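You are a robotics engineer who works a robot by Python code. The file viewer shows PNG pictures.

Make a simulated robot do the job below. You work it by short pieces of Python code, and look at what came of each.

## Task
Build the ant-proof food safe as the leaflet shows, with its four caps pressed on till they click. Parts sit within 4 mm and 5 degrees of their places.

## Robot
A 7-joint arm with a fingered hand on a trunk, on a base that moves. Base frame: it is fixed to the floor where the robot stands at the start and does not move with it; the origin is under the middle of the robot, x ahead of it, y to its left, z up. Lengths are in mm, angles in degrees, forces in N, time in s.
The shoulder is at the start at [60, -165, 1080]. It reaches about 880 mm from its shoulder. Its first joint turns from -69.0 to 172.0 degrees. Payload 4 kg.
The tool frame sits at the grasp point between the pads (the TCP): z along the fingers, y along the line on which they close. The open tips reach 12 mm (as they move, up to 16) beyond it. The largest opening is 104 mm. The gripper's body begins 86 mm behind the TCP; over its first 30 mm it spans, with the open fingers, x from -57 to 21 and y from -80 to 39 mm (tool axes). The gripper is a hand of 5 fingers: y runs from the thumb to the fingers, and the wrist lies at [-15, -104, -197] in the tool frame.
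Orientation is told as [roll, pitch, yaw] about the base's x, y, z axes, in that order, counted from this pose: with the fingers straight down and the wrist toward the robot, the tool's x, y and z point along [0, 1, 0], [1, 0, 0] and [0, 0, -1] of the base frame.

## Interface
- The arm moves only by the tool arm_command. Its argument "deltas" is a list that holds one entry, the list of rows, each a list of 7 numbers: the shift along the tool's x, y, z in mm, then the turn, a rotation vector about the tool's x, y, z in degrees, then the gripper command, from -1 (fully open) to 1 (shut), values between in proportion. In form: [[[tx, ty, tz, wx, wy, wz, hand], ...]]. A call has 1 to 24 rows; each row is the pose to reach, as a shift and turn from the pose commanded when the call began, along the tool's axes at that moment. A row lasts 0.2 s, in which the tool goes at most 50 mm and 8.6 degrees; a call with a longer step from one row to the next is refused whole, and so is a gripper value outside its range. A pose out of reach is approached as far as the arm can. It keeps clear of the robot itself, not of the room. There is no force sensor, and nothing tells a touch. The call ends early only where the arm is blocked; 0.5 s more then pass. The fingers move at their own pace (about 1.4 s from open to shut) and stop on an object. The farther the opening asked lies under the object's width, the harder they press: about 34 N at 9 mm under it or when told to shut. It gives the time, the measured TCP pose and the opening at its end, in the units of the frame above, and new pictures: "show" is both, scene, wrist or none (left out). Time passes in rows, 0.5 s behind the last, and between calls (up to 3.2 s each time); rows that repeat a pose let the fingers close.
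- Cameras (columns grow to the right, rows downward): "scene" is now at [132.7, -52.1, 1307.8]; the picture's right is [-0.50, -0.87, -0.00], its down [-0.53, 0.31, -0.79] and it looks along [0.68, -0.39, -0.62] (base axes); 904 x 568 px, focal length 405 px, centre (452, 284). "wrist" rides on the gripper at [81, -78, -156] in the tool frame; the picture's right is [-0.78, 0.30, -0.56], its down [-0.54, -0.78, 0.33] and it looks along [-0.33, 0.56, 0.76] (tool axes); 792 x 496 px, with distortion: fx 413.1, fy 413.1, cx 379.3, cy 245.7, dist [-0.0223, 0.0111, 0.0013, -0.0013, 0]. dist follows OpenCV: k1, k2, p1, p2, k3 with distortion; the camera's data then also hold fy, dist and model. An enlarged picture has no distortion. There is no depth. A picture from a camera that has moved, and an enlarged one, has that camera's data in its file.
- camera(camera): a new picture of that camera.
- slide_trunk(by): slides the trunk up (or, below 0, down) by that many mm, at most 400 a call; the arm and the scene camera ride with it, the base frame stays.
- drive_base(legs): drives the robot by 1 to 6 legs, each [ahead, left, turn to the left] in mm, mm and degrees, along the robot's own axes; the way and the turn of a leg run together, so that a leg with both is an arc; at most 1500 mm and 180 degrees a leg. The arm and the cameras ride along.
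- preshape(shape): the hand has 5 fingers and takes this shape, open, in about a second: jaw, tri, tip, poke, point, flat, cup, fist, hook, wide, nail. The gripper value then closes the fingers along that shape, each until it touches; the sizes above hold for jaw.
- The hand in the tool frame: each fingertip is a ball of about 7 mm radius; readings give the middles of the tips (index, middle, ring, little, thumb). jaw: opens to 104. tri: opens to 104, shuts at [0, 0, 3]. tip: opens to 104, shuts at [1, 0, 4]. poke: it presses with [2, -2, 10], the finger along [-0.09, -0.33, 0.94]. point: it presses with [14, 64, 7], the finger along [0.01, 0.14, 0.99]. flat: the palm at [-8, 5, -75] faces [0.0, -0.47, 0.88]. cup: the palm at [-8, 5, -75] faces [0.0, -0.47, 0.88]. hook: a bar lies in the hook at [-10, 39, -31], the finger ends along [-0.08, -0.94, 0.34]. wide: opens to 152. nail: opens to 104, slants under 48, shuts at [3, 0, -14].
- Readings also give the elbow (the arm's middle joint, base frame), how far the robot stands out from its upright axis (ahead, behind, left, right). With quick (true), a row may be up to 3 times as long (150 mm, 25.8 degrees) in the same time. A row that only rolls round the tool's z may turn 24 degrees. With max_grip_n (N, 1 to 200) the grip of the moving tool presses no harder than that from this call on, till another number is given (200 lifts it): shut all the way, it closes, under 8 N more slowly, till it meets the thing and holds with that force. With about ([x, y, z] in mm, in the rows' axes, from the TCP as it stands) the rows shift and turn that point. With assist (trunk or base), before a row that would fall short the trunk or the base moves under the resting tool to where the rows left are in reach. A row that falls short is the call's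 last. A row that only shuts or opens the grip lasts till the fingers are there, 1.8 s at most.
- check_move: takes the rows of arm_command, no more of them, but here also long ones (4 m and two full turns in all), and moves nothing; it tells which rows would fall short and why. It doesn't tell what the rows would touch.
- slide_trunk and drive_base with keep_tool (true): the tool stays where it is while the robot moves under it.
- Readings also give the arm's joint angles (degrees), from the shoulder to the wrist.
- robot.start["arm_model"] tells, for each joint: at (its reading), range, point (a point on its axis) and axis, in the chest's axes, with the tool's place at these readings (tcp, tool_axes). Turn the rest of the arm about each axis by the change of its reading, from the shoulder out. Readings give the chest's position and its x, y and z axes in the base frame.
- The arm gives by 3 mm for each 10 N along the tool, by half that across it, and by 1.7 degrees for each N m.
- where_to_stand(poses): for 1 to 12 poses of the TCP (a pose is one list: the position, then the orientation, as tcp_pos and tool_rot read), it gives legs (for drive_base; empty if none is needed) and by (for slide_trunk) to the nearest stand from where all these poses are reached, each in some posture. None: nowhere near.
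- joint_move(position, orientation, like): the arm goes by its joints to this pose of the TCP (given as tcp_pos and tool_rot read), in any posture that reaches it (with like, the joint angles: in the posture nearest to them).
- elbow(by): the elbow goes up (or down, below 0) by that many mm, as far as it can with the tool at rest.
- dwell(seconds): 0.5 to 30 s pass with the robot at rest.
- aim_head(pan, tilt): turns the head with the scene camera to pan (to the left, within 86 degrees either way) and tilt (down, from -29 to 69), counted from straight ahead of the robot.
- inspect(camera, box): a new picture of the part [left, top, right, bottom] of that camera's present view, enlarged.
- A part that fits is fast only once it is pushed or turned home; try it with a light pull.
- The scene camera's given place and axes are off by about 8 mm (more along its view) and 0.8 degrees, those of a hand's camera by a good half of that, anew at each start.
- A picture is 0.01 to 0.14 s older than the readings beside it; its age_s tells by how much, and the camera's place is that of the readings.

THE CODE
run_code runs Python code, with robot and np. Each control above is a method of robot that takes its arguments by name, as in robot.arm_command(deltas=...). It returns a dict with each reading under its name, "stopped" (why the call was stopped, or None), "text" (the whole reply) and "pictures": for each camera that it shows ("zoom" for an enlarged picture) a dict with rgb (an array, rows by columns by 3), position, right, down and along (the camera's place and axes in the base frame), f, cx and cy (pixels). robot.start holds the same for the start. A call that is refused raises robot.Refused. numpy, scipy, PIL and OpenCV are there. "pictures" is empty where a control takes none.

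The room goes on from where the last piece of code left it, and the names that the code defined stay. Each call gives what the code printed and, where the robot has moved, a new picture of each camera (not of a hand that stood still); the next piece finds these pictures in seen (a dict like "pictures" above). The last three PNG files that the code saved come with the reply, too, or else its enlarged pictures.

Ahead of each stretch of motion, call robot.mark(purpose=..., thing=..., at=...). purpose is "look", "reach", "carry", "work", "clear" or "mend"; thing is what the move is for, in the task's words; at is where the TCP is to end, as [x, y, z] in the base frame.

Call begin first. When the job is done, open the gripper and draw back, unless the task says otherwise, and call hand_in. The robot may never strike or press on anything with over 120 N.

Request:
begin()

```text
The code runs in /workdir/runs/start0.
time: 0.0
tcp_pos: [376.3, -335.8, 1174.2]
tool_rot: [0.0, 0.1, -0.1]
finger_gap: 103.4
shape: jaw
fingertips: [[5.8, 57.5, 4.0], [-11.0, 58.9, 3.8], [-28.6, 59.0, 0.5], [-43.6, 57.3, -18.8], [0.2, -59.1, 2.8]]
joint angles: [27.3, 122.4, 7.1, 111.5, 118.8, -75.4, 22.5]
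elbow: [-10.3, -451.0, 1252.4]
trunk travel left (down, up): [-575.0, 335.0]
robot x, y, heading: [2.0, 3.7, -0.2]
stands out: [453.0, 240.0, 240.0, 533.0]
chest position: [0.3, -4.0, 1079.6]
chest axes: [[1.0, 0.0, -0.0006], [0.0, 1.0, 0.0036], [0.0006, -0.0036, 1.0]]
head pan, tilt: [-30.1, 37.9]
at 0 s; pictures: scene, wrist
```

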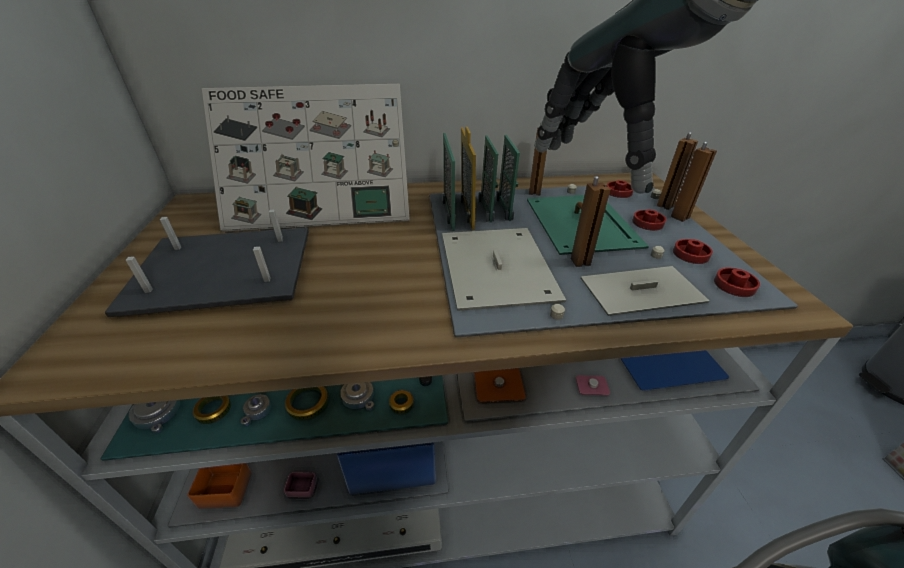

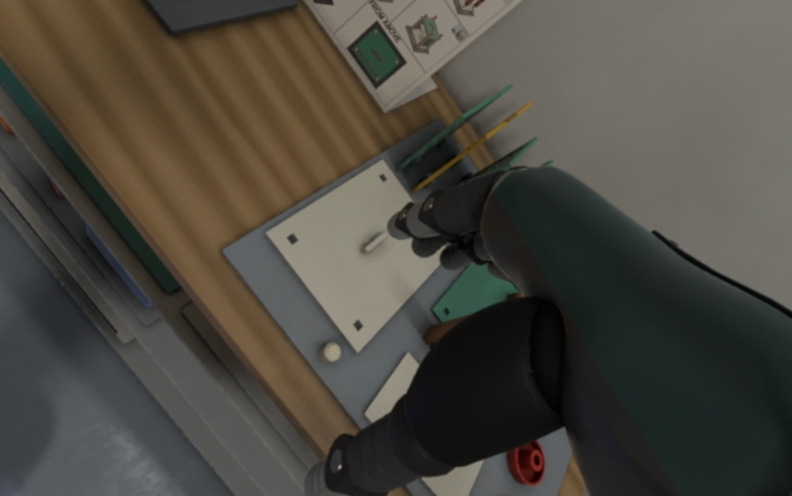

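```python
from PIL import Image
print(robot.start.keys())
print(robot.start['arm_model'])
for k,v in robot.start['pictures'].items():
    print(k,{a:b for a,b in v.items() if a!='rgb'})
r=robot.inspect(camera='scene',box=[195,75,420,235])
print(r['text'])
```

```text
dict_keys(['stopped', 'text', 'time', 'tcp_pos', 'tool_rot', 'finger_gap', 'shape', 'fingertips', 'joint angles', 'elbow', 'trunk travel left (down, up)', 'robot x, y, heading', 'stands out', 'chest position', 'chest axes', 'head pan, tilt', 'pictures', 'arm_model'])
{'at': [27.27, 122.42, 7.15, 111.46, 118.85, -75.37, 22.46], 'range': [[-66.0, 170.0], [-23.0, 147.0], [-147.0, 147.0], [2.0, 144.0], [-164.0, 164.0], [-115.0, 115.0], [-172.0, 172.0]], 'point': [[59.3, -91.1, 0.3], [59.3, -161.1, 0.5], [34.2, -247.1, 49.4], [-7.6, -446.2, 174.5], [82.5, -423.3, 221.7], [270.9, -342.3, 294.6], [304.0, -342.6, 250.7]], 'axis': [[0.0, -1.0, 0.0036], [-0.8886, -0.0016, -0.4587], [-0.2459, -0.8424, 0.4794], [-0.4948, 0.5344, 0.6853], [0.8657, 0.3721, 0.3349], [0.3053, -0.9226, 0.2358], [0.6024, -0.0046, -0.7981]], 'slides': [False, False, False, False, False, False, False], 'tcp': [375.5, -328.5, 97.3], 'tool_axes': [[-0.0005, 1.0, -0.0062], [1.0, 0.0005, 0.0008], [0.0008, -0.0062, -1.0]]}
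scene {'position': array([ 132.7,  -52.1, 1307.8]), 'right': array([-0.5017, -0.8651, -0.0028]), 'down': array([-0.532 ,  0.311 , -0.7875]), 'along': array([ 0.6821, -0.3936, -0.6163]), 'f': 404.6, 'cx': 452.0, 'cy': 284.0, 'age_s': 0.123}
wrist {'position': array([ 299.3, -255.9, 1330.2]), 'right': array([ 0.2956, -0.7768,  0.556 ]), 'down': array([-0.7761, -0.5347, -0.3343]), 'along': array([ 0.557 , -0.3327, -0.7609]), 'f': 413.1, 'cx': 379.3, 'cy': 245.7, 'fy': 413.1, 'dist': array([-0.0223,  0.0111,  0.0013, -0.0013,  0.    ]), 'model': 'radial', 'age_s': 0.099}
3.55 times; it has an f, cx and cy of its own
at 0 s; pictures: 002_zoom.png
```

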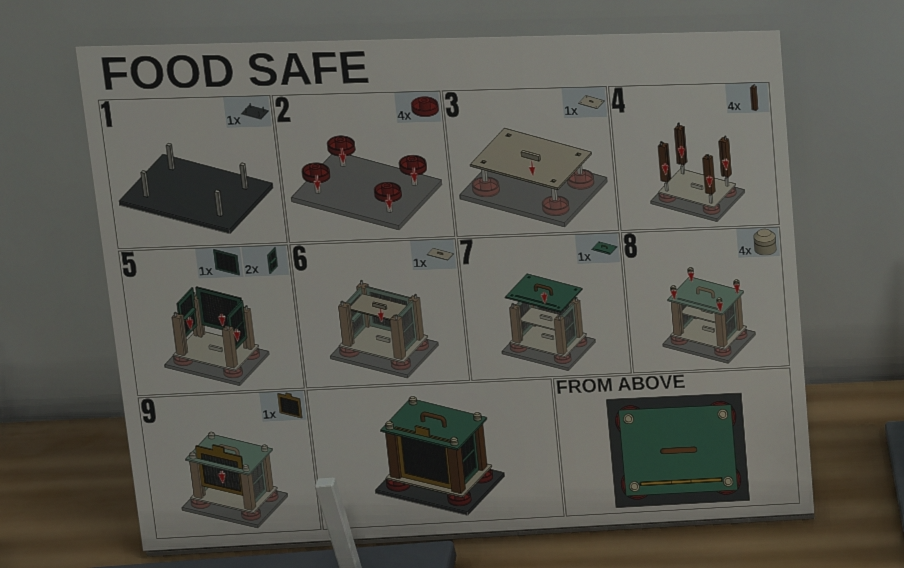

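```python
import cv2
def enh(rgb,gain=None,gam=0.8):
    a=rgb.astype(float)/255
    g=gain or 1/np.percentile(a,99.5)
    return (np.clip(a*g,0,1)**gam*255).astype(np.uint8)
def zoom(cam,box,name=None,gam=0.8):
    r=robot.inspect(camera=cam,box=[int(b) for b in box])
    p=r['pictures']['zoom']
    if name: Image.fromarray(enh(p['rgb'],gam=gam)).save(name)
    return p
zoom('scene',[205,95,310,160],'a.png')
zoom('scene',[300,92,405,158],'b.png')
zoom('scene',[210,135,315,201],'c.png')
```

```text
at 0 s; pictures: a.png, b.png, c.png
```

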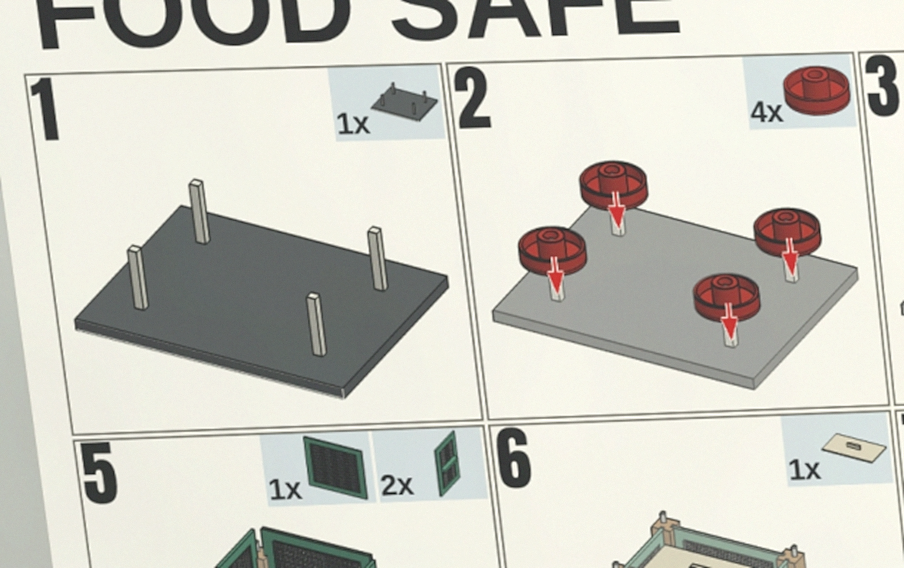

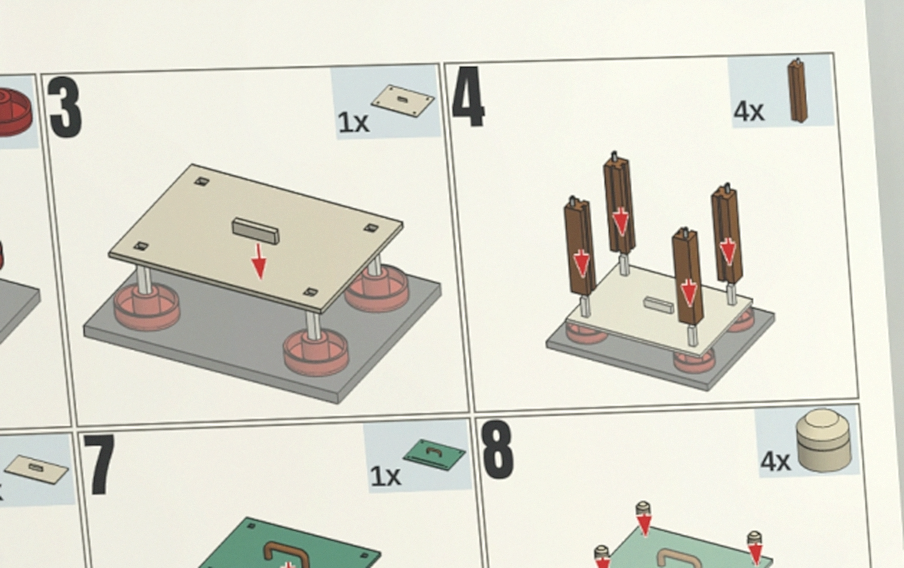

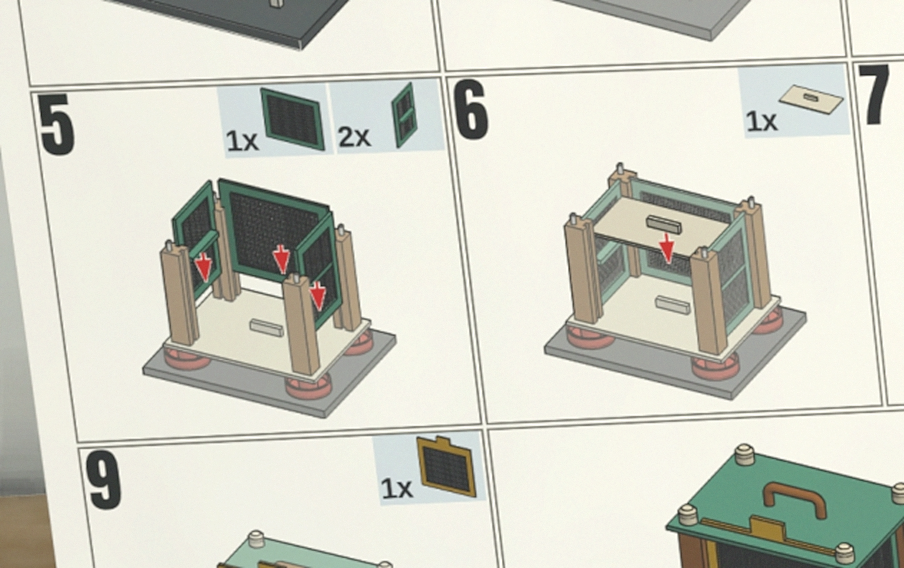

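```python
zoom('scene',[305,130,410,196],'a.png')
zoom('scene',[215,170,330,232],'b.png')
zoom('scene',[305,165,415,230],'c.png')
```

```text
at 0 s; pictures: a.png, b.png, c.png
```

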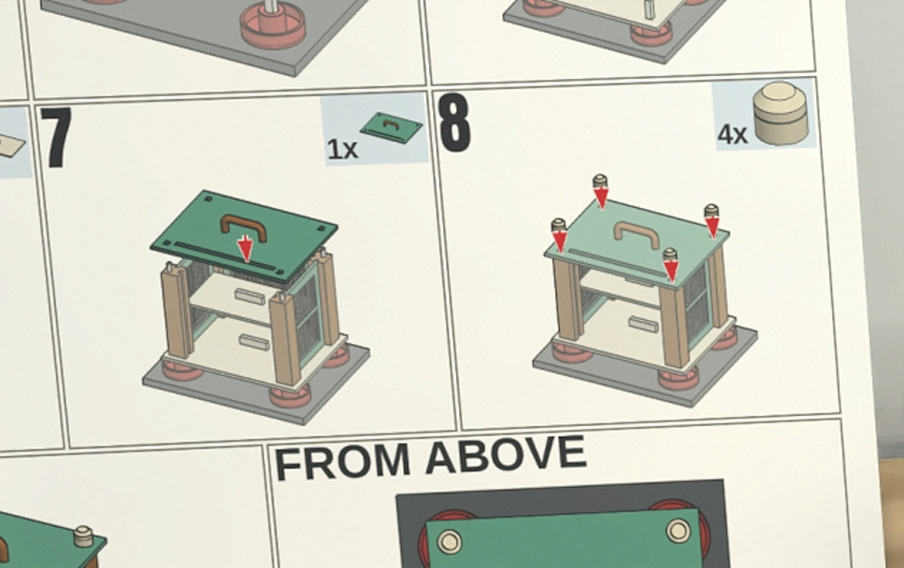

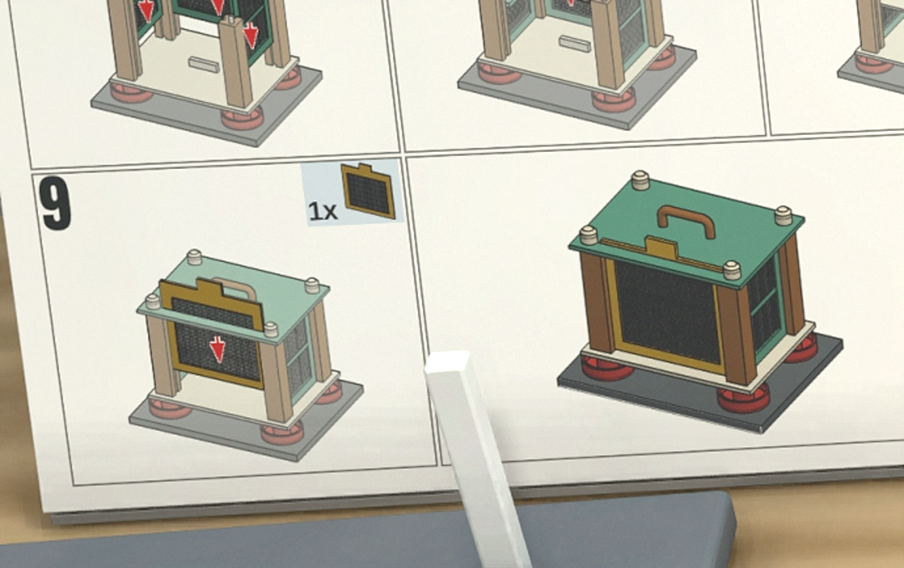

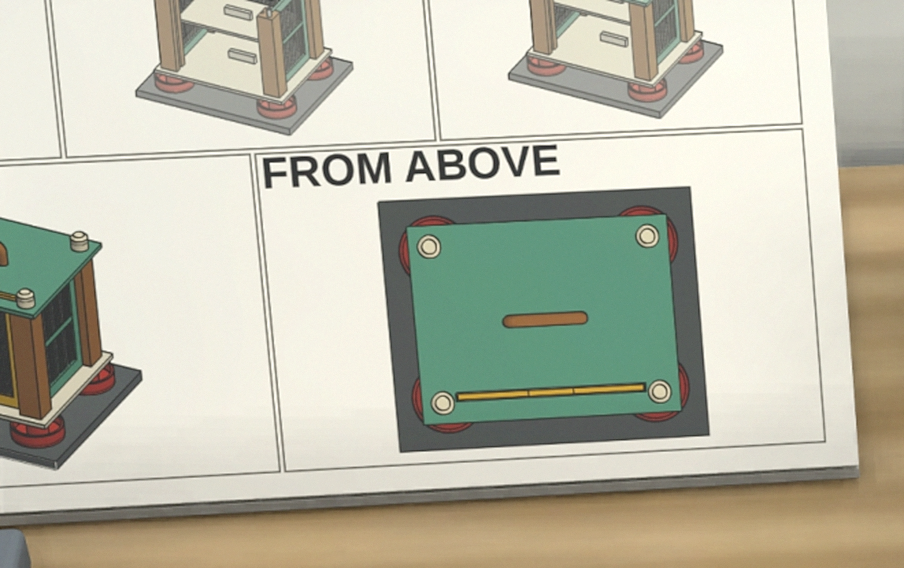

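```python
zoom('scene',[420,110,810,345],'a.png')
zoom('scene',[95,195,325,335],'b.png')
zoom('scene',[425,120,585,235],'c.png')
```

```text
at 0 s; pictures: a.png, b.png, c.png
```

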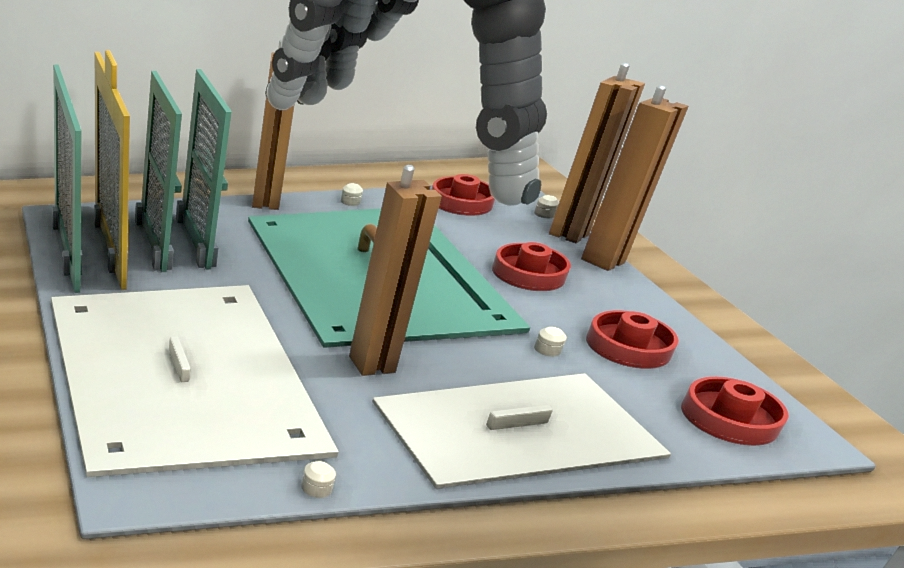

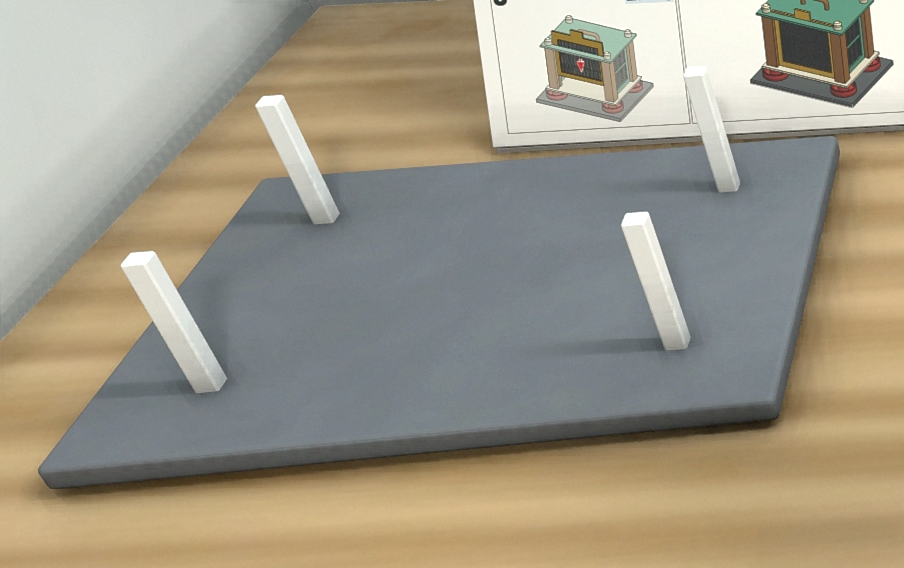

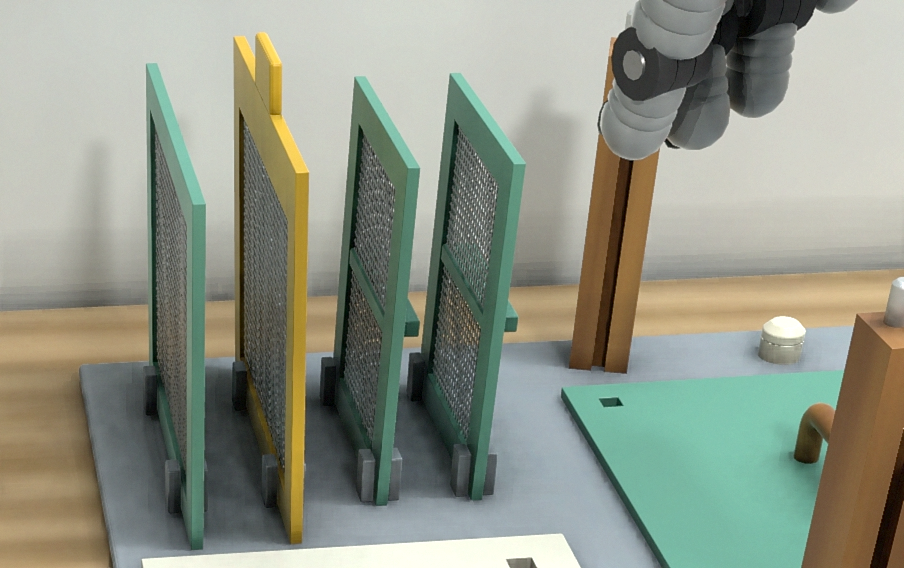

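```python
zoom('scene',[620,120,770,230],'a.png')
zoom('scene',[530,170,680,275],'b.png')
zoom('scene',[635,215,785,310],'c.png')
```

```text
at 0 s; pictures: a.png, b.png, c.png
```

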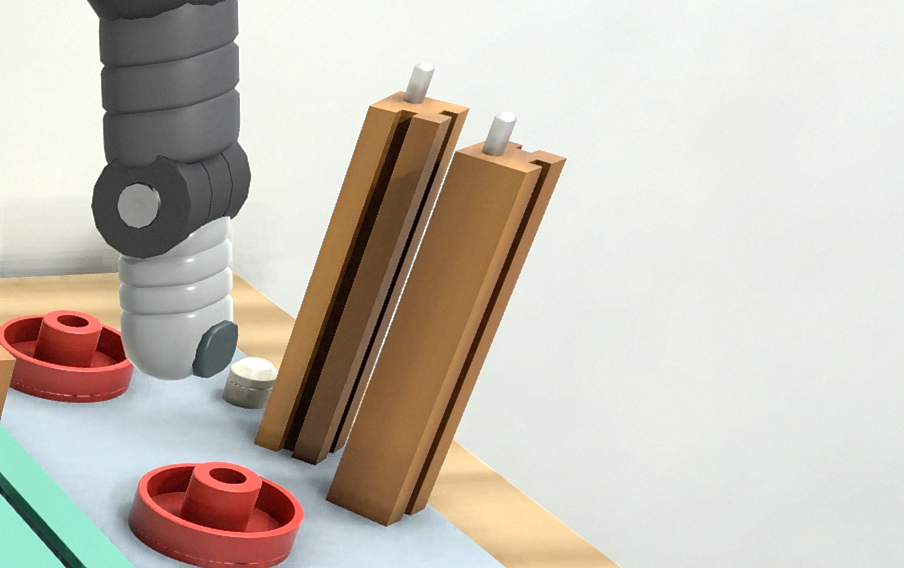

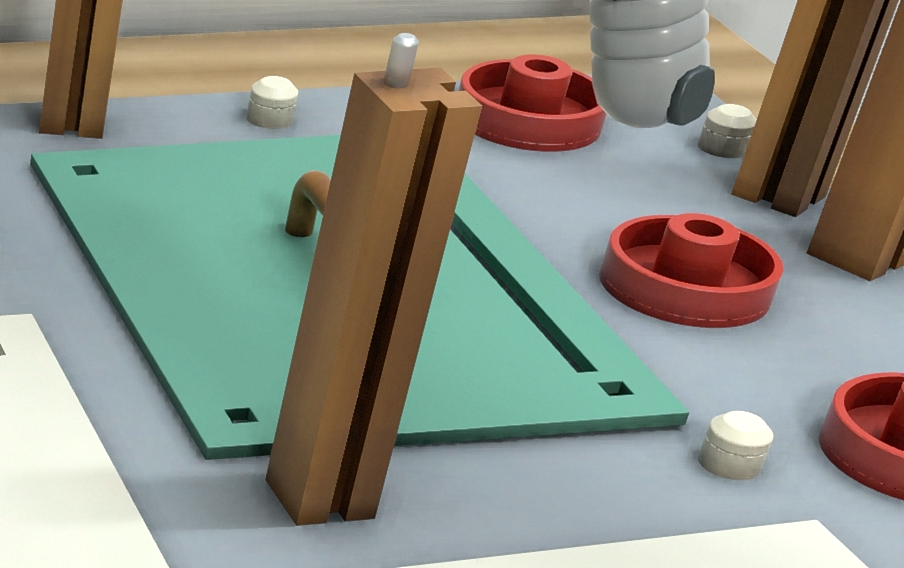

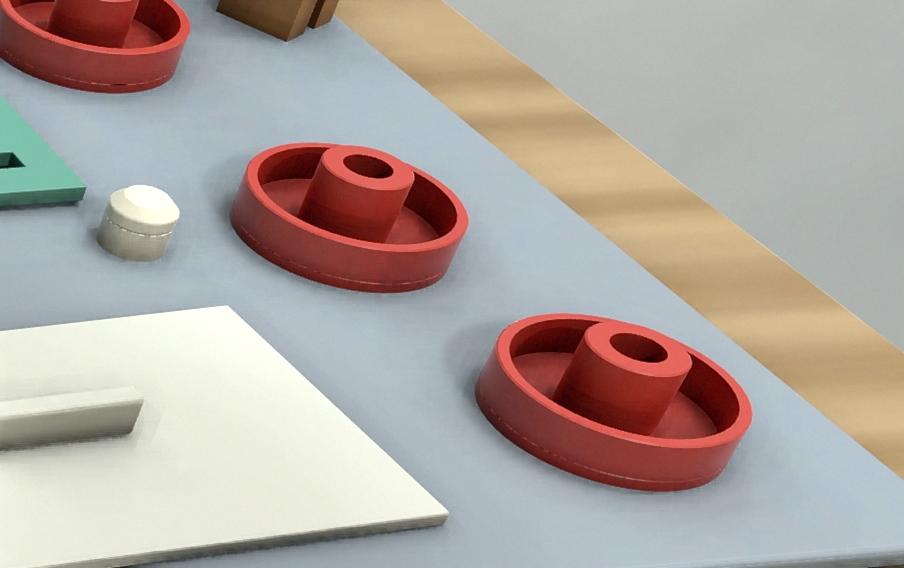

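```python
from scipy.spatial.transform import Rotation as Rot
from scipy.optimize import least_squares
np.set_printoptions(precision=2,suppress=True,linewidth=150)
def axes(p):
    M=np.array([p['right'],p['down'],p['along']]).T
    U,S,Vt=np.linalg.svd(M); return U@Vt
def ray(p,u,v):
    fy=p.get('fy',p['f'])
    if 'dist' in p and p['dist'] is not None and np.any(p['dist']):
        K=np.array([[p['f'],0,p['cx']],[0,fy,p['cy']],[0,0,1]])
        x,y=cv2.undistortPoints(np.array([[[u,v]]],float),K,np.array(p['dist'],float))[0,0]
    else:
        x,y=(u-p['cx'])/p['f'],(v-p['cy'])/fy
    d=axes(p)@np.array([x,y,1.]); return np.array(p['position'],float),d/np.linalg.norm(d)
def onz(p,u,v,z):
    o,d=ray(p,u,v); return o+d*(z-o[2])/d[2]
def proj(p,X):
    X=np.atleast_2d(np.array(X,float))
    c=(X-np.array(p['position']))@axes(p)
    fy=p.get('fy',p['f'])
    if 'dist' in p and p['dist'] is not None and np.any(p['dist']):
        K=np.array([[p['f'],0,p['cx']],[0,fy,p['cy']],[0,0,1]])
        return cv2.projectPoints(c,np.zeros(3),np.zeros(3),K,np.array(p['dist'],float))[0][:,0]
    return np.stack([c[:,0]/c[:,2]*p['f']+p['cx'],c[:,1]/c[:,2]*fy+p['cy']],1)
def tri(rays):
    A=np.zeros((3,3));b=np.zeros(3)
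    for o,d in rays:
        P=np.eye(3)-np.outer(d,d);A+=P;b+=P@o
    X=np.linalg.solve(A,b)
    return X,[np.linalg.norm(np.cross(X-o,d)) for o,d in rays]
S0=robot.start['pictures']['scene'];W0=robot.start['pictures']['wrist']
zs=zoom('scene',[430,215,590,325],'a.png')
zw=zoom('wrist',[215,130,455,380],'b.png')
print({a:b for a,b in zs.items() if a!='rgb'},zs['rgb'].shape)
print({a:b for a,b in zw.items() if a!='rgb'},zw['rgb'].shape)
```

```text
{'position': array([ 132.7,  -52.1, 1307.8]), 'right': array([-0.5 , -0.87, -0.  ]), 'down': array([-0.53,  0.31, -0.79]), 'along': array([ 0.68, -0.39, -0.62]), 'f': 2089.0, 'cx': 152.5, 'cy': 356.3, 'age_s': 0.123} (568, 904, 3)
{'position': array([ 299.3, -255.9, 1330.2]), 'right': array([ 0.3 , -0.78,  0.56]), 'down': array([-0.78, -0.53, -0.33]), 'along': array([ 0.56, -0.33, -0.76]), 'f': 820.0, 'cx': 484.1, 'cy': 230.9, 'age_s': 0.099} (498, 792, 3)
at 0 s; pictures: a.png, b.png
```

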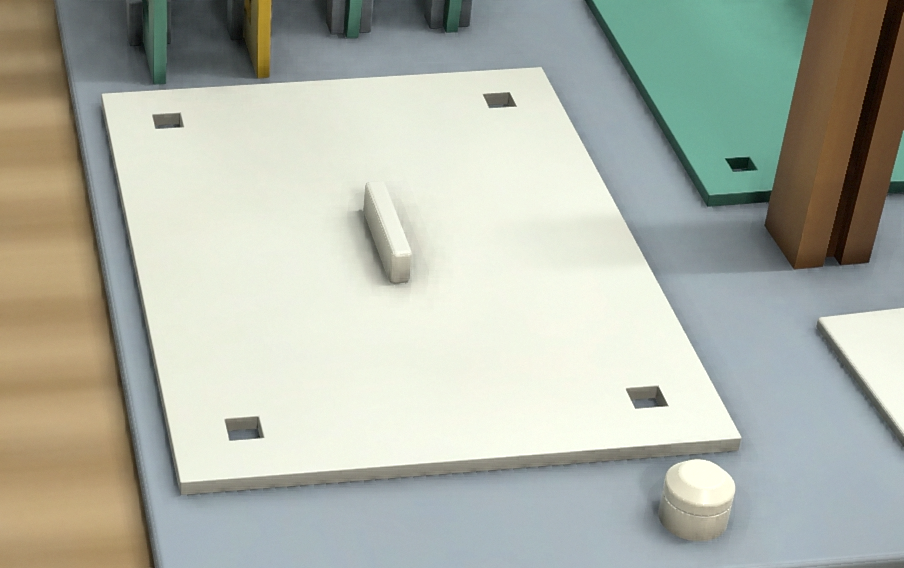

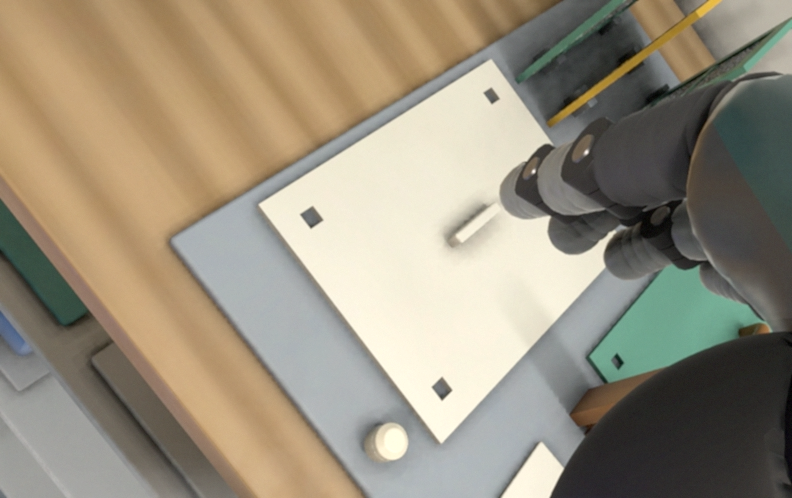

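```python
pairs=[((168,120.5),(491.5,95.5)),((244,428),(311.5,216.5)),((646.5,397),(442,388)),((102.5,94),(490,59)),((180,483),(258.5,205)),((740,438),(442,443)),((740.5,163.5),(617,361))]
for a,b in pairs:
    print(tri([ray(zs,*a),ray(zw,*b)]))
```

```text
(array([ 767.13, -426.46,  854.2 ]), [np.float64(0.5315600916082462), np.float64(0.5315600916080866)])
(array([ 569.37, -339.74,  868.81]), [np.float64(1.2355023733834234), np.float64(1.2355023733835124)])
(array([ 516.22, -468.42,  865.84]), [np.float64(3.9414290882386567), np.float64(3.9414290882387726)])
(array([ 798.13, -412.28,  855.46]), [np.float64(0.07202579680364238), np.float64(0.07202579680351577)])
(array([ 555.16, -307.1 ,  870.25]), [np.float64(1.3365905335658046), np.float64(1.3365905335659025)])
(array([ 483.34, -480.73,  866.75]), [np.float64(4.842180233039839), np.float64(4.842180233039749)])
(array([ 619.3 , -609.02,  855.25]), [np.float64(5.189064657047913), np.float64(5.189064657047896)])
at 0 s; pictures: none, as the robot has not moved
```

```python
z=858
pts=dict(tab_nr=(851,326),tab_nl=(0,403),tab_fr=(665,176),tab_fl=(177,193),
mat_nl=(456,335),mat_nr=(796,306),mat_fl=(431,196),
base_nl=(107,314),base_nr=(294,296),base_fr=(308,227),
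pinA=(148,291),pinB=(267,281),pinC=(279,240),pinD=(178,248),
cup1=(736,285),cup2=(692,254),cup3=(649,222),cup4=(620,191),
cap1=(557,315),cap2=(657,255),cap3=(571,191),cap4=(655,196),
post1=(581,263),post2=(534,193),post3=(665,206),post4=(681,217),
floor=(498,263),shelf=(644,289),roof=(585,220),
back_n=(453,229),back_f=(445,196),door_n=(472,228),s1_n=(491,221),s2_n=(510,220),leaf_l=(221,230),leaf_r=(410,220))
for k,v in pts.items(): print(k,onz(S0,*v,z))
```

```text
tab_nr [ 217.54 -831.59  858.  ]
tab_nl [710.95 301.59 858.  ]
tab_fr [  750.83 -1080.83   858.  ]
tab_fl [1308.19   75.87  858.  ]
mat_nl [ 516.2  -280.24  858.  ]
mat_nr [ 286.83 -808.4   858.  ]
mat_fl [ 965.74 -473.09  858.  ]
base_nl [848.86 193.5  858.  ]
base_nr [740.07 -84.9  858.  ]
base_fr [ 967.12 -167.63  858.  ]
pinA [884.85 135.43 858.  ]
pinB [808.64 -52.37 858.  ]
pinC [ 943.58 -100.98  858.  ]
pinD [1016.2    83.88  858.  ]
cup1 [ 371.08 -777.41  858.  ]
cup2 [ 473.54 -799.56  858.  ]
cup3 [ 602.81 -832.73  858.  ]
cup4 [ 747.09 -901.68  858.  ]
cap1 [ 472.15 -446.73  858.  ]
cap2 [ 506.23 -736.69  858.  ]
cap3 [ 810.23 -794.27  858.  ]
cap4 [ 683.01 -954.23  858.  ]
post1 [ 561.81 -587.18  858.  ]
post2 [ 848.86 -705.63  858.  ]
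post3 [ 635.28 -929.63  858.  ]
post4 [ 581.43 -914.65  858.  ]
floor [ 642.64 -449.07  858.  ]
shelf [ 446.38 -625.9   858.  ]
roof [ 681.8  -716.06  858.  ]
back_n [ 797.99 -439.    858.  ]
back_f [ 948.01 -503.25  858.  ]
door_n [ 780.66 -477.08  858.  ]
s1_n [ 785.29 -530.58  858.  ]
s2_n [ 767.37 -570.18  858.  ]
leaf_l [1050.27   -0.22  858.  ]
leaf_r [ 881.74 -375.21  858.  ]
at 0 s; pictures: none, as the robot has not moved
```

```python
import time, pickle, os
def mosaic(cam='scene',box=(0,0,904,568),Z=4):
    """one big undistorted picture out of tiles"""
    W,H=(904,568) if cam=='scene' else (792,496)
    tw,th=W/Z,H/Z
    l,t,r,b=box
    nx=max(1,int(np.ceil((r-l)/(tw*0.96))));ny=max(1,int(np.ceil((b-t)/(th*0.96))))
    tiles=[]
    for j in range(ny):
        for i in range(nx):
            x0=l+(r-l)*i/nx;x1=l+(r-l)*(i+1)/nx;y0=t+(b-t)*j/ny;y1=t+(b-t)*(j+1)/ny
            cx=(x0+x1)/2;cy=(y0+y1)/2
            x0=int(round(np.clip(cx-tw/2,0,W-tw)));y0=int(round(np.clip(cy-th/2,0,H-th)))
            tiles.append(robot.inspect(camera=cam,box=[x0,y0,min(W,x0+int(round(tw))),min(H,y0+int(round(th)))])['pictures']['zoom'])
    return tiles
t0=time.time()
T0=mosaic('scene',(0,60,904,568),4)
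print(len(T0),time.time()-t0,[(t['f'],t['cx'],t['cy']) for t in T0[:5]])
TW0=mosaic('wrist',(0,0,792,496),2)
print(len(TW0),[(t['f'],t['cx'],t['cy'],t['rgb'].shape) for t in TW0[:5]])
AM=robot.start['arm_model']
q0=np.array(AM['at']);PT=np.array(AM['point']);AX=np.array(AM['axis']);AX/=np.linalg.norm(AX,axis=1)[:,None]
RNG=np.array(AM['range']);TCP0=np.array(AM['tcp']);TA0=np.array(AM['tool_axes']).T
def fk(q):
    R=np.eye(3);t=np.zeros(3);pts=[]
    for i in range(7):
        pts.append(R@PT[i]+t)
        Ri=Rot.from_rotvec(AX[i]*np.radians(q[i]-q0[i])).as_matrix()
        t=R@(PT[i]-Ri@PT[i])+t;R=R@Ri
    return R@TCP0+t,R@TA0,np.array(pts)
R0=np.array([[0,1,0],[1,0,0],[0,0,-1.]]).T
def rpy2R(r): return Rot.from_euler('xyz',r,degrees=True).as_matrix()@R0
def R2rpy(R): return Rot.from_matrix(R@R0.T).as_euler('xyz',degrees=True)
print(fk(q0))
Image.fromarray(enh(T0[5]['rgb'])).save('a.png')
print(os.cpu_count())
```

```text
20 20.45223116874695 [(1618.3, 1808.0, 928.0), (1618.3, 1176.0, 928.0), (1618.3, 452.0, 928.0), (1618.3, -272.0, 928.0), (1618.3, -904.0, 928.0)]
9 [(819.0, 758.0, 493.3, (498, 792, 3)), (816.9, 361.2, 493.1, (498, 792, 3)), (812.6, -33.0, 492.5, (498, 792, 3)), (819.5, 758.5, 245.6, (498, 792, 3)), (820.3, 361.4, 244.9, (498, 792, 3))]
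(array([ 375.5, -328.5,   97.3]), array([[-0.  ,  1.  ,  0.  ],
       [ 1.  ,  0.  , -0.01],
       [-0.01,  0.  , -1.  ]]), array([[  59.3,  -91.1,    0.3],
       [  59.3, -161.1,    0.5],
       [  34.2, -247.1,   49.4],
       [  -7.6, -446.2,  174.5],
       [  82.5, -423.3,  221.7],
       [ 270.9, -342.3,  294.6],
       [ 304. , -342.6,  250.7]]))
2
at 0 s; pictures: a.png
```

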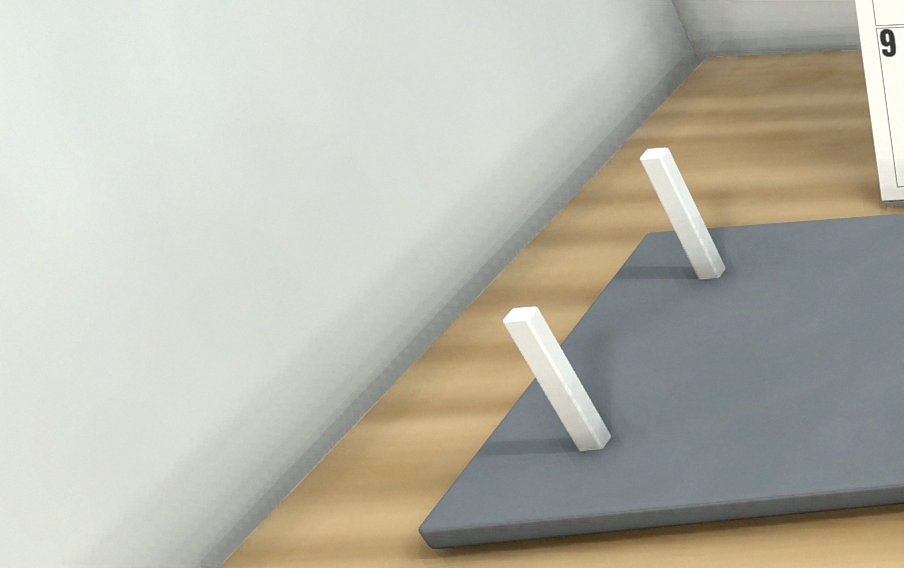

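```python
TH=-23.5
def Rz(d): return Rot.from_euler('z',d,degrees=True).as_matrix()
def T2B(a,l,z=0): return Rz(TH)@np.array([a,l,z],float)
def B2T(p): return Rz(-TH)@np.array(p,float)
for k,v in pts.items(): print(k,B2T(onz(S0,*v,862))[:2].round(0),end='; ')
print()
def _rv(ax,a):
    K=np.array([[0,-ax[2],ax[1]],[ax[2],0,-ax[0]],[-ax[1],ax[0],0]]);return np.eye(3)+np.sin(a)*K+(1-np.cos(a))*K@K
def fkJ(q):
    R=np.eye(3);t=np.zeros(3);P=[];A=[]
    for i in range(7):
        P.append(R@PT[i]+t);A.append(R@AX[i])
        Ri=_rv(AX[i],np.radians(q[i]-q0[i]))
        t=R@(PT[i]-Ri@PT[i])+t;R=R@Ri
    p=R@TCP0+t;P=np.array(P);A=np.array(A)
    return p,R@TA0,np.vstack([np.cross(A,p-P).T,A.T*200]),P
def ik(p,R,qi=None,it=80):
    q=np.array(q0 if qi is None else qi,float);mid=RNG.mean(1);half=(RNG[:,1]-RNG[:,0])/2
    for k in range(it):
        pp,RR,J,P=fkJ(q)
        e=np.r_[p-pp,200*Rot.from_matrix(R@RR.T).as_rotvec()]
        n=np.linalg.norm(e)
        if n>60:e*=60/n
        Ji=J.T@np.linalg.inv(J@J.T+np.eye(6)*100)
        g=-((q-mid)/half)**5*0.15*(k<it-15)
        dq=Ji@e+(np.eye(7)-np.linalg.pinv(J)@J)@g
        q=np.clip(q+np.degrees(dq),RNG[:,0],RNG[:,1])
    return q,n,np.min(np.minimum(q-RNG[:,0],RNG[:,1]-q))
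def test(st,tgt,qi=None):
    # st: a,l,heading(table),chest z ; tgt: a,l,z,yaw(table)
    Rc=Rz(st[2]);p=Rc.T@(np.array(tgt[:3],float)-np.array([st[0],st[1],st[3]]))
    return ik(p,Rc.T@rpy2R([0,0,tgt[3]]),qi)
for st in [(255,300,0,1150),(255,300,23,1150),(255,200,23,1150),(255,250,45,1150)]:
    print(st)
    for tg in [(757,477,890),(898,482,890),(905,284,890),(762,275,890),(830,380,1220)]:
        out=[]
        for yaw in (-90,-45,0,45,90,135):
            q,n,m=test(st,tg+(yaw,));out.append('%4d:%s'%(yaw,'  X ' if n>1 else '%4.0f'%m))
        print(tg,' '.join(out))
```

```text
tab_nr [ 528. -670.]; tab_nl [528. 555.]; tab_fr [1111. -686.]; tab_fl [1160.  586.]; mat_nl [581. -51.]; mat_nr [ 581. -621.]; mat_fl [1066.  -48.]; base_nl [696. 511.]; base_nr [707. 215.]; base_fr [947. 230.]; pinA [752. 473.]; pinB [757. 272.]; pinC [899. 281.]; pinD [892. 478.]; cup1 [ 646. -560.]; cup2 [ 748. -540.]; cup3 [ 878. -519.]; cup4 [1037. -524.]; cap1 [ 607. -219.]; cap2 [ 753. -469.]; cap3 [1052. -402.]; cap4 [ 999. -597.]; post1 [ 744. -312.]; post2 [1052. -306.]; post3 [ 946. -594.]; post4 [ 891. -602.]; floor [ 763. -154.]; shelf [ 654. -392.]; roof [ 904. -381.]; back_n [900. -84.]; back_f [1062.  -83.]; door_n [ 899. -125.]; s1_n [ 925. -172.]; s2_n [ 924. -215.]; leaf_l [956. 415.]; leaf_r [951.   7.]; 
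(255, 300, 0, 1150)
(757, 477, 890)  -90:  X   -45:  X     0:  X    45:  X    90:  X   135:  X 
(898, 482, 890)  -90:  X   -45:  X     0:  X    45:  X    90:  X   135:  X 
(905, 284, 890)  -90:  X   -45:  X     0:  X    45:  X    90:  X   135:  X 
(762, 275, 890)  -90:  X   -45:  X     0:  X    45:   1   90:  X   135:  X 
(830, 380, 1220)  -90:  X   -45:  X     0:  X    45:  X    90:  X   135:  X 
(255, 300, 23, 1150)
(757, 477, 890)  -90:  X   -45:  X     0:  X    45:  X    90:  X   135:  X 
(898, 482, 890)  -90:  X   -45:  X     0:  X    45:  X    90:  X   135:  X 
(905, 284, 890)  -90:  X   -45:   1    0:  10   45:  11   90:  X   135:  X 
(762, 275, 890)  -90:  X   -45:   5    0:  12   45:  17   90:  33  135:   3
(830, 380, 1220)  -90:  X   -45:  X     0:   3   45:  13   90:  11  135:  X 
(255, 200, 23, 1150)
(757, 477, 890)  -90:  X   -45:  X     0:  X    45:  X    90:  X   135:  X 
(898, 482, 890)  -90:  X   -45:  X     0:  X    45:  X    90:  X   135:  X 
(905, 284, 890)  -90:  X   -45:  X     0:   0   45:   3   90:  X   135:  X 
(762, 275, 890)  -90:  X   -45:  X     0:   3   45:  12   90:   5  135:  X 
(830, 380, 1220)  -90:  X   -45:  X     0:  X    45:  X    90:  X   135:  X 
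(255, 250, 45, 1150)
(757, 477, 890)  -90:  X   -45:  X     0:   4   45:  14   90:  13  135:  X 
(898, 482, 890)  -90:  X   -45:  X     0:   4   45:  10   90:  X   135:  X 
(905, 284, 890)  -90:   8  -45:  18    0:  33   45:  39   90:  50  135:  19
(762, 275, 890)  -90:  X   -45:  14    0:   5   45:  10   90:  25  135:  39
(830, 380, 1220)  -90:  X   -45:   2    0:  16   45:  28   90:  31  135:  11
at 0 s; pictures: none, as the robot has not moved
```

```python
def ik2(p,R):
    best=None
    for qi in (q0,[40,60,0,70,90,-40,0],[60,30,30,60,60,-20,0]):
        q,n,m=ik(p,R,qi,60)
        if n<1 and (best is None or m>best[2]): best=(q,n,m)
        if best is not None and best[2]>15: break
    return best or (q,n,m)
t0=time.time()
for dz in (-250,-100):
  for yaw in (-60,-20,20,60):
    print('dz',dz,'yaw',yaw, ' y: 200 .. -600')
    for x in (650,550,450,350):
        out=[]
        for y in range(200,-601,-100):
            q,n,m=ik2(np.array([x,y,dz]),rpy2R([0,0,yaw]));out.append('   X' if n>1 else '%4.0f'%m)
        print(x,' '.join(out))
print(time.time()-t0)
print(ik2(np.array([500,0,-200]),rpy2R([0,0,0])),ik2(np.array([500,-200,-200]),rpy2R([0,0,0])),ik2(np.array([500,-200,-200]),rpy2R([0,0,60])))
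```

```text
dz -250 yaw -60  y: 200 .. -600
650    X    6    4    8   14   19   23   32   36
550    X    X    X    6    7   13   16   18   15
450    X    X    X    8    6   18   24   35   51
350    X    X    X    3    X    X    7   20   37
dz -250 yaw -20  y: 200 .. -600
650    6   21   21   24   30   37   44   50   31
550   12   10   13   18   25   18   25   26   53
450    7   11   11   12   10   14   24   38   49
350    8   13    5    X    X    X    9   25   34
dz -250 yaw 20  y: 200 .. -600
650   19   33   41   44   46   48   47   38    X
550   25   32   34   32   15   20   19   48   39
450   23   24   15   11   14   22   35   48   39
350   16   10    X    X    X    7   22   35   39
dz -250 yaw 60  y: 200 .. -600
650   20   34   45   42   39   34   27    X    X
550   29   44   44   43   41   37   31   23    X
450   33   29   23   22   20   37   43   38   19
350   25   12    4    3    9   21   37   32   29
dz -100 yaw -60  y: 200 .. -600
650    X    2    7   10   10   13   18   22   33
550    X   10   13   13   11   12   19   24   27
450    3   16   18   15    9   19   26   32   38
350    1   15   15    8    1    2    9   22   30
dz -100 yaw -20  y: 200 .. -600
650    6   19   20   22   24   28   17   16   27
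550   15   20   21   20   21   22   30   35   33
450   15   23   22   14   12   16   26   40   47
350   11   21    7    X    X    X   11   27   32
dz -100 yaw 20  y: 200 .. -600
650   18   34   35   35   36   36   35   32    X
550   26   31   32   33   21   31   35   28   27
450   28   27   17   14   16   24   37   47   33
350   24   12    1    X    X    9   24   35   38
dz -100 yaw 60  y: 200 .. -600
650   19   34   37   34   30   25   17    X    X
550   29   39   37   35   16   18   15   13    X
450   34   31   25   23   29   36   24   15    4
350   26   14    6    6   11   23   34   24   12
49.141993284225464
(array([ 80.86,  33.05, -80.56, 119.7 ,  48.6 , -93.34,  82.14]), np.float64(1.4220836592278083e-13), np.float64(21.657183476184414)) (array([-40.41, 127.09,  28.31, 125.04,  61.31, -44.48,  80.1 ]), np.float64(3.2879901231127994e-13), np.float64(18.964030035294527)) (array([-49.  , 118.78,  36.54, 107.19, 128.78, -38.12, -40.78]), np.float64(1.2476980129142482e-13), np.float64(16.998714850628282))
at 0 s; pictures: none, as the robot has not moved
```

```python
LOG=[]
def rec(r):
    global ST
    ST={k:v for k,v in r.items() if k not in('pictures','text')}
    LOG.append(ST);return r
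rec(robot.start)
VIEWS=[dict(cam='scene',tiles=T0,st=ST,full=S0),dict(cam='wrist',tiles=TW0,st=ST,full=W0)]
robot.mark(purpose='look',thing='floor beside the table',at=[376,-336,1174])
r=rec(robot.aim_head(pan=-45,tilt=62))
print(r['text'])
p=r['pictures']['scene'];print({a:b for a,b in p.items() if a!='rgb'})
```

```text
time: 1.3
tcp_pos: [376.5, -335.7, 1174.6]
tool_rot: [0.0, 0.2, -0.1]
finger_gap: 103.4
shape: jaw
fingertips: [[5.8, 57.5, 4.0], [-11.0, 58.9, 3.8], [-28.6, 59.0, 0.5], [-43.6, 57.3, -18.8], [0.2, -59.1, 2.8]]
joint angles: [27.1, 122.5, 7.3, 111.3, 119.0, -75.4, 22.4]
elbow: [-6.5, -452.0, 1254.5]
trunk travel left (down, up): [-575.0, 335.0]
robot x, y, heading: [2.0, 3.7, -0.2]
stands out: [453.0, 240.0, 240.0, 533.0]
chest position: [0.3, -4.0, 1079.6]
chest axes: [[1.0, 0.0, -0.0006], [0.0, 1.0, 0.0036], [0.0006, -0.0036, 1.0]]
head pan, tilt: [-44.9, 62.1]
{'position': array([  99.7,  -53.4, 1272.8]), 'right': array([-0.71, -0.71, -0.  ]), 'down': array([-0.63,  0.63, -0.47]), 'along': array([ 0.33, -0.33, -0.89]), 'f': 404.6, 'cx': 452.0, 'cy': 284.0, 'age_s': 0.097}
at 1 s; pictures: scene, wrist
```

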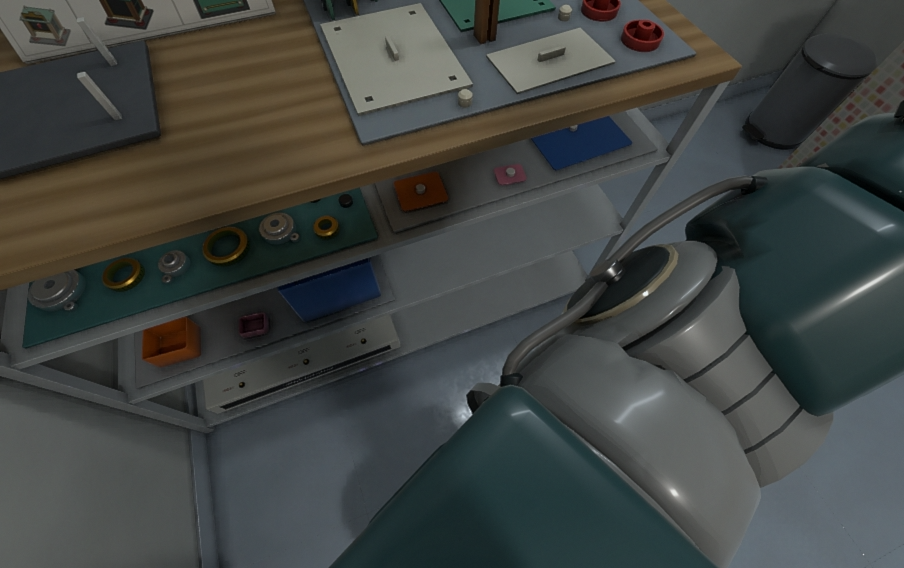

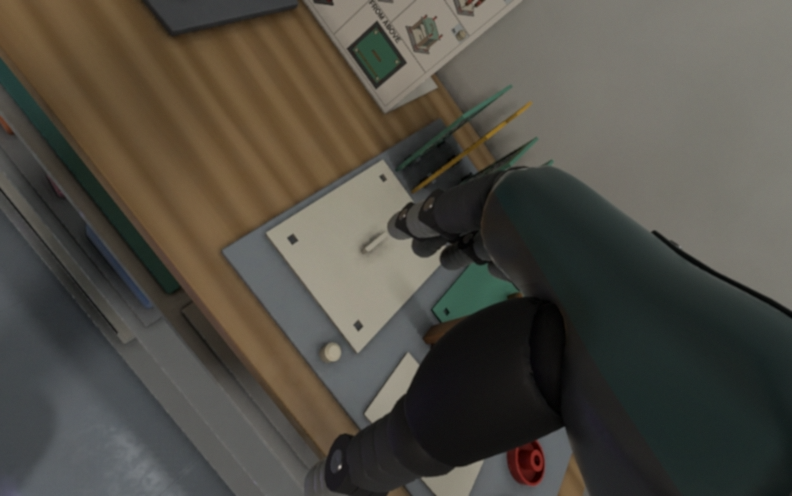

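```python
S1=p
T1=mosaic('scene',(0,0,904,420),4)
VIEWS.append(dict(cam='scene',tiles=T1,st=ST,full=S1))
for k,v in dict(bin=(770,147),wallR=(783,170),wallL1=(212,435),wallL2=(219,566),legL=(207,428),legR=(590,292)).items(): print(k,B2T(onz(S1,*v,0)))
for v in [(0,378),(90,283),(177,193)]: print(B2T(onz(S0,*v,858)))
for v in [(0,272),(350,170),(738,66)]: print(B2T(onz(S1,*v,858)))
```

```text
bin [  855.84 -1771.88     0.  ]
wallR [  731.13 -1729.33     0.  ]
wallL1 [525.98 598.46   0.  ]
wallL2 [186.89 616.28   0.  ]
legL [551.92 610.28   0.  ]
legR [ 529.55 -690.98    0.  ]
[576.88 591.43 858.  ]
[794.53 592.97 858.  ]
[1169.43  591.22  858.  ]
[526.42 402.3  858.  ]
[530.14 -22.98 858.  ]
[ 516.88 -662.33  858.  ]
at 1 s; pictures: 065_zoom.png, 066_zoom.png, 067_zoom.png
```

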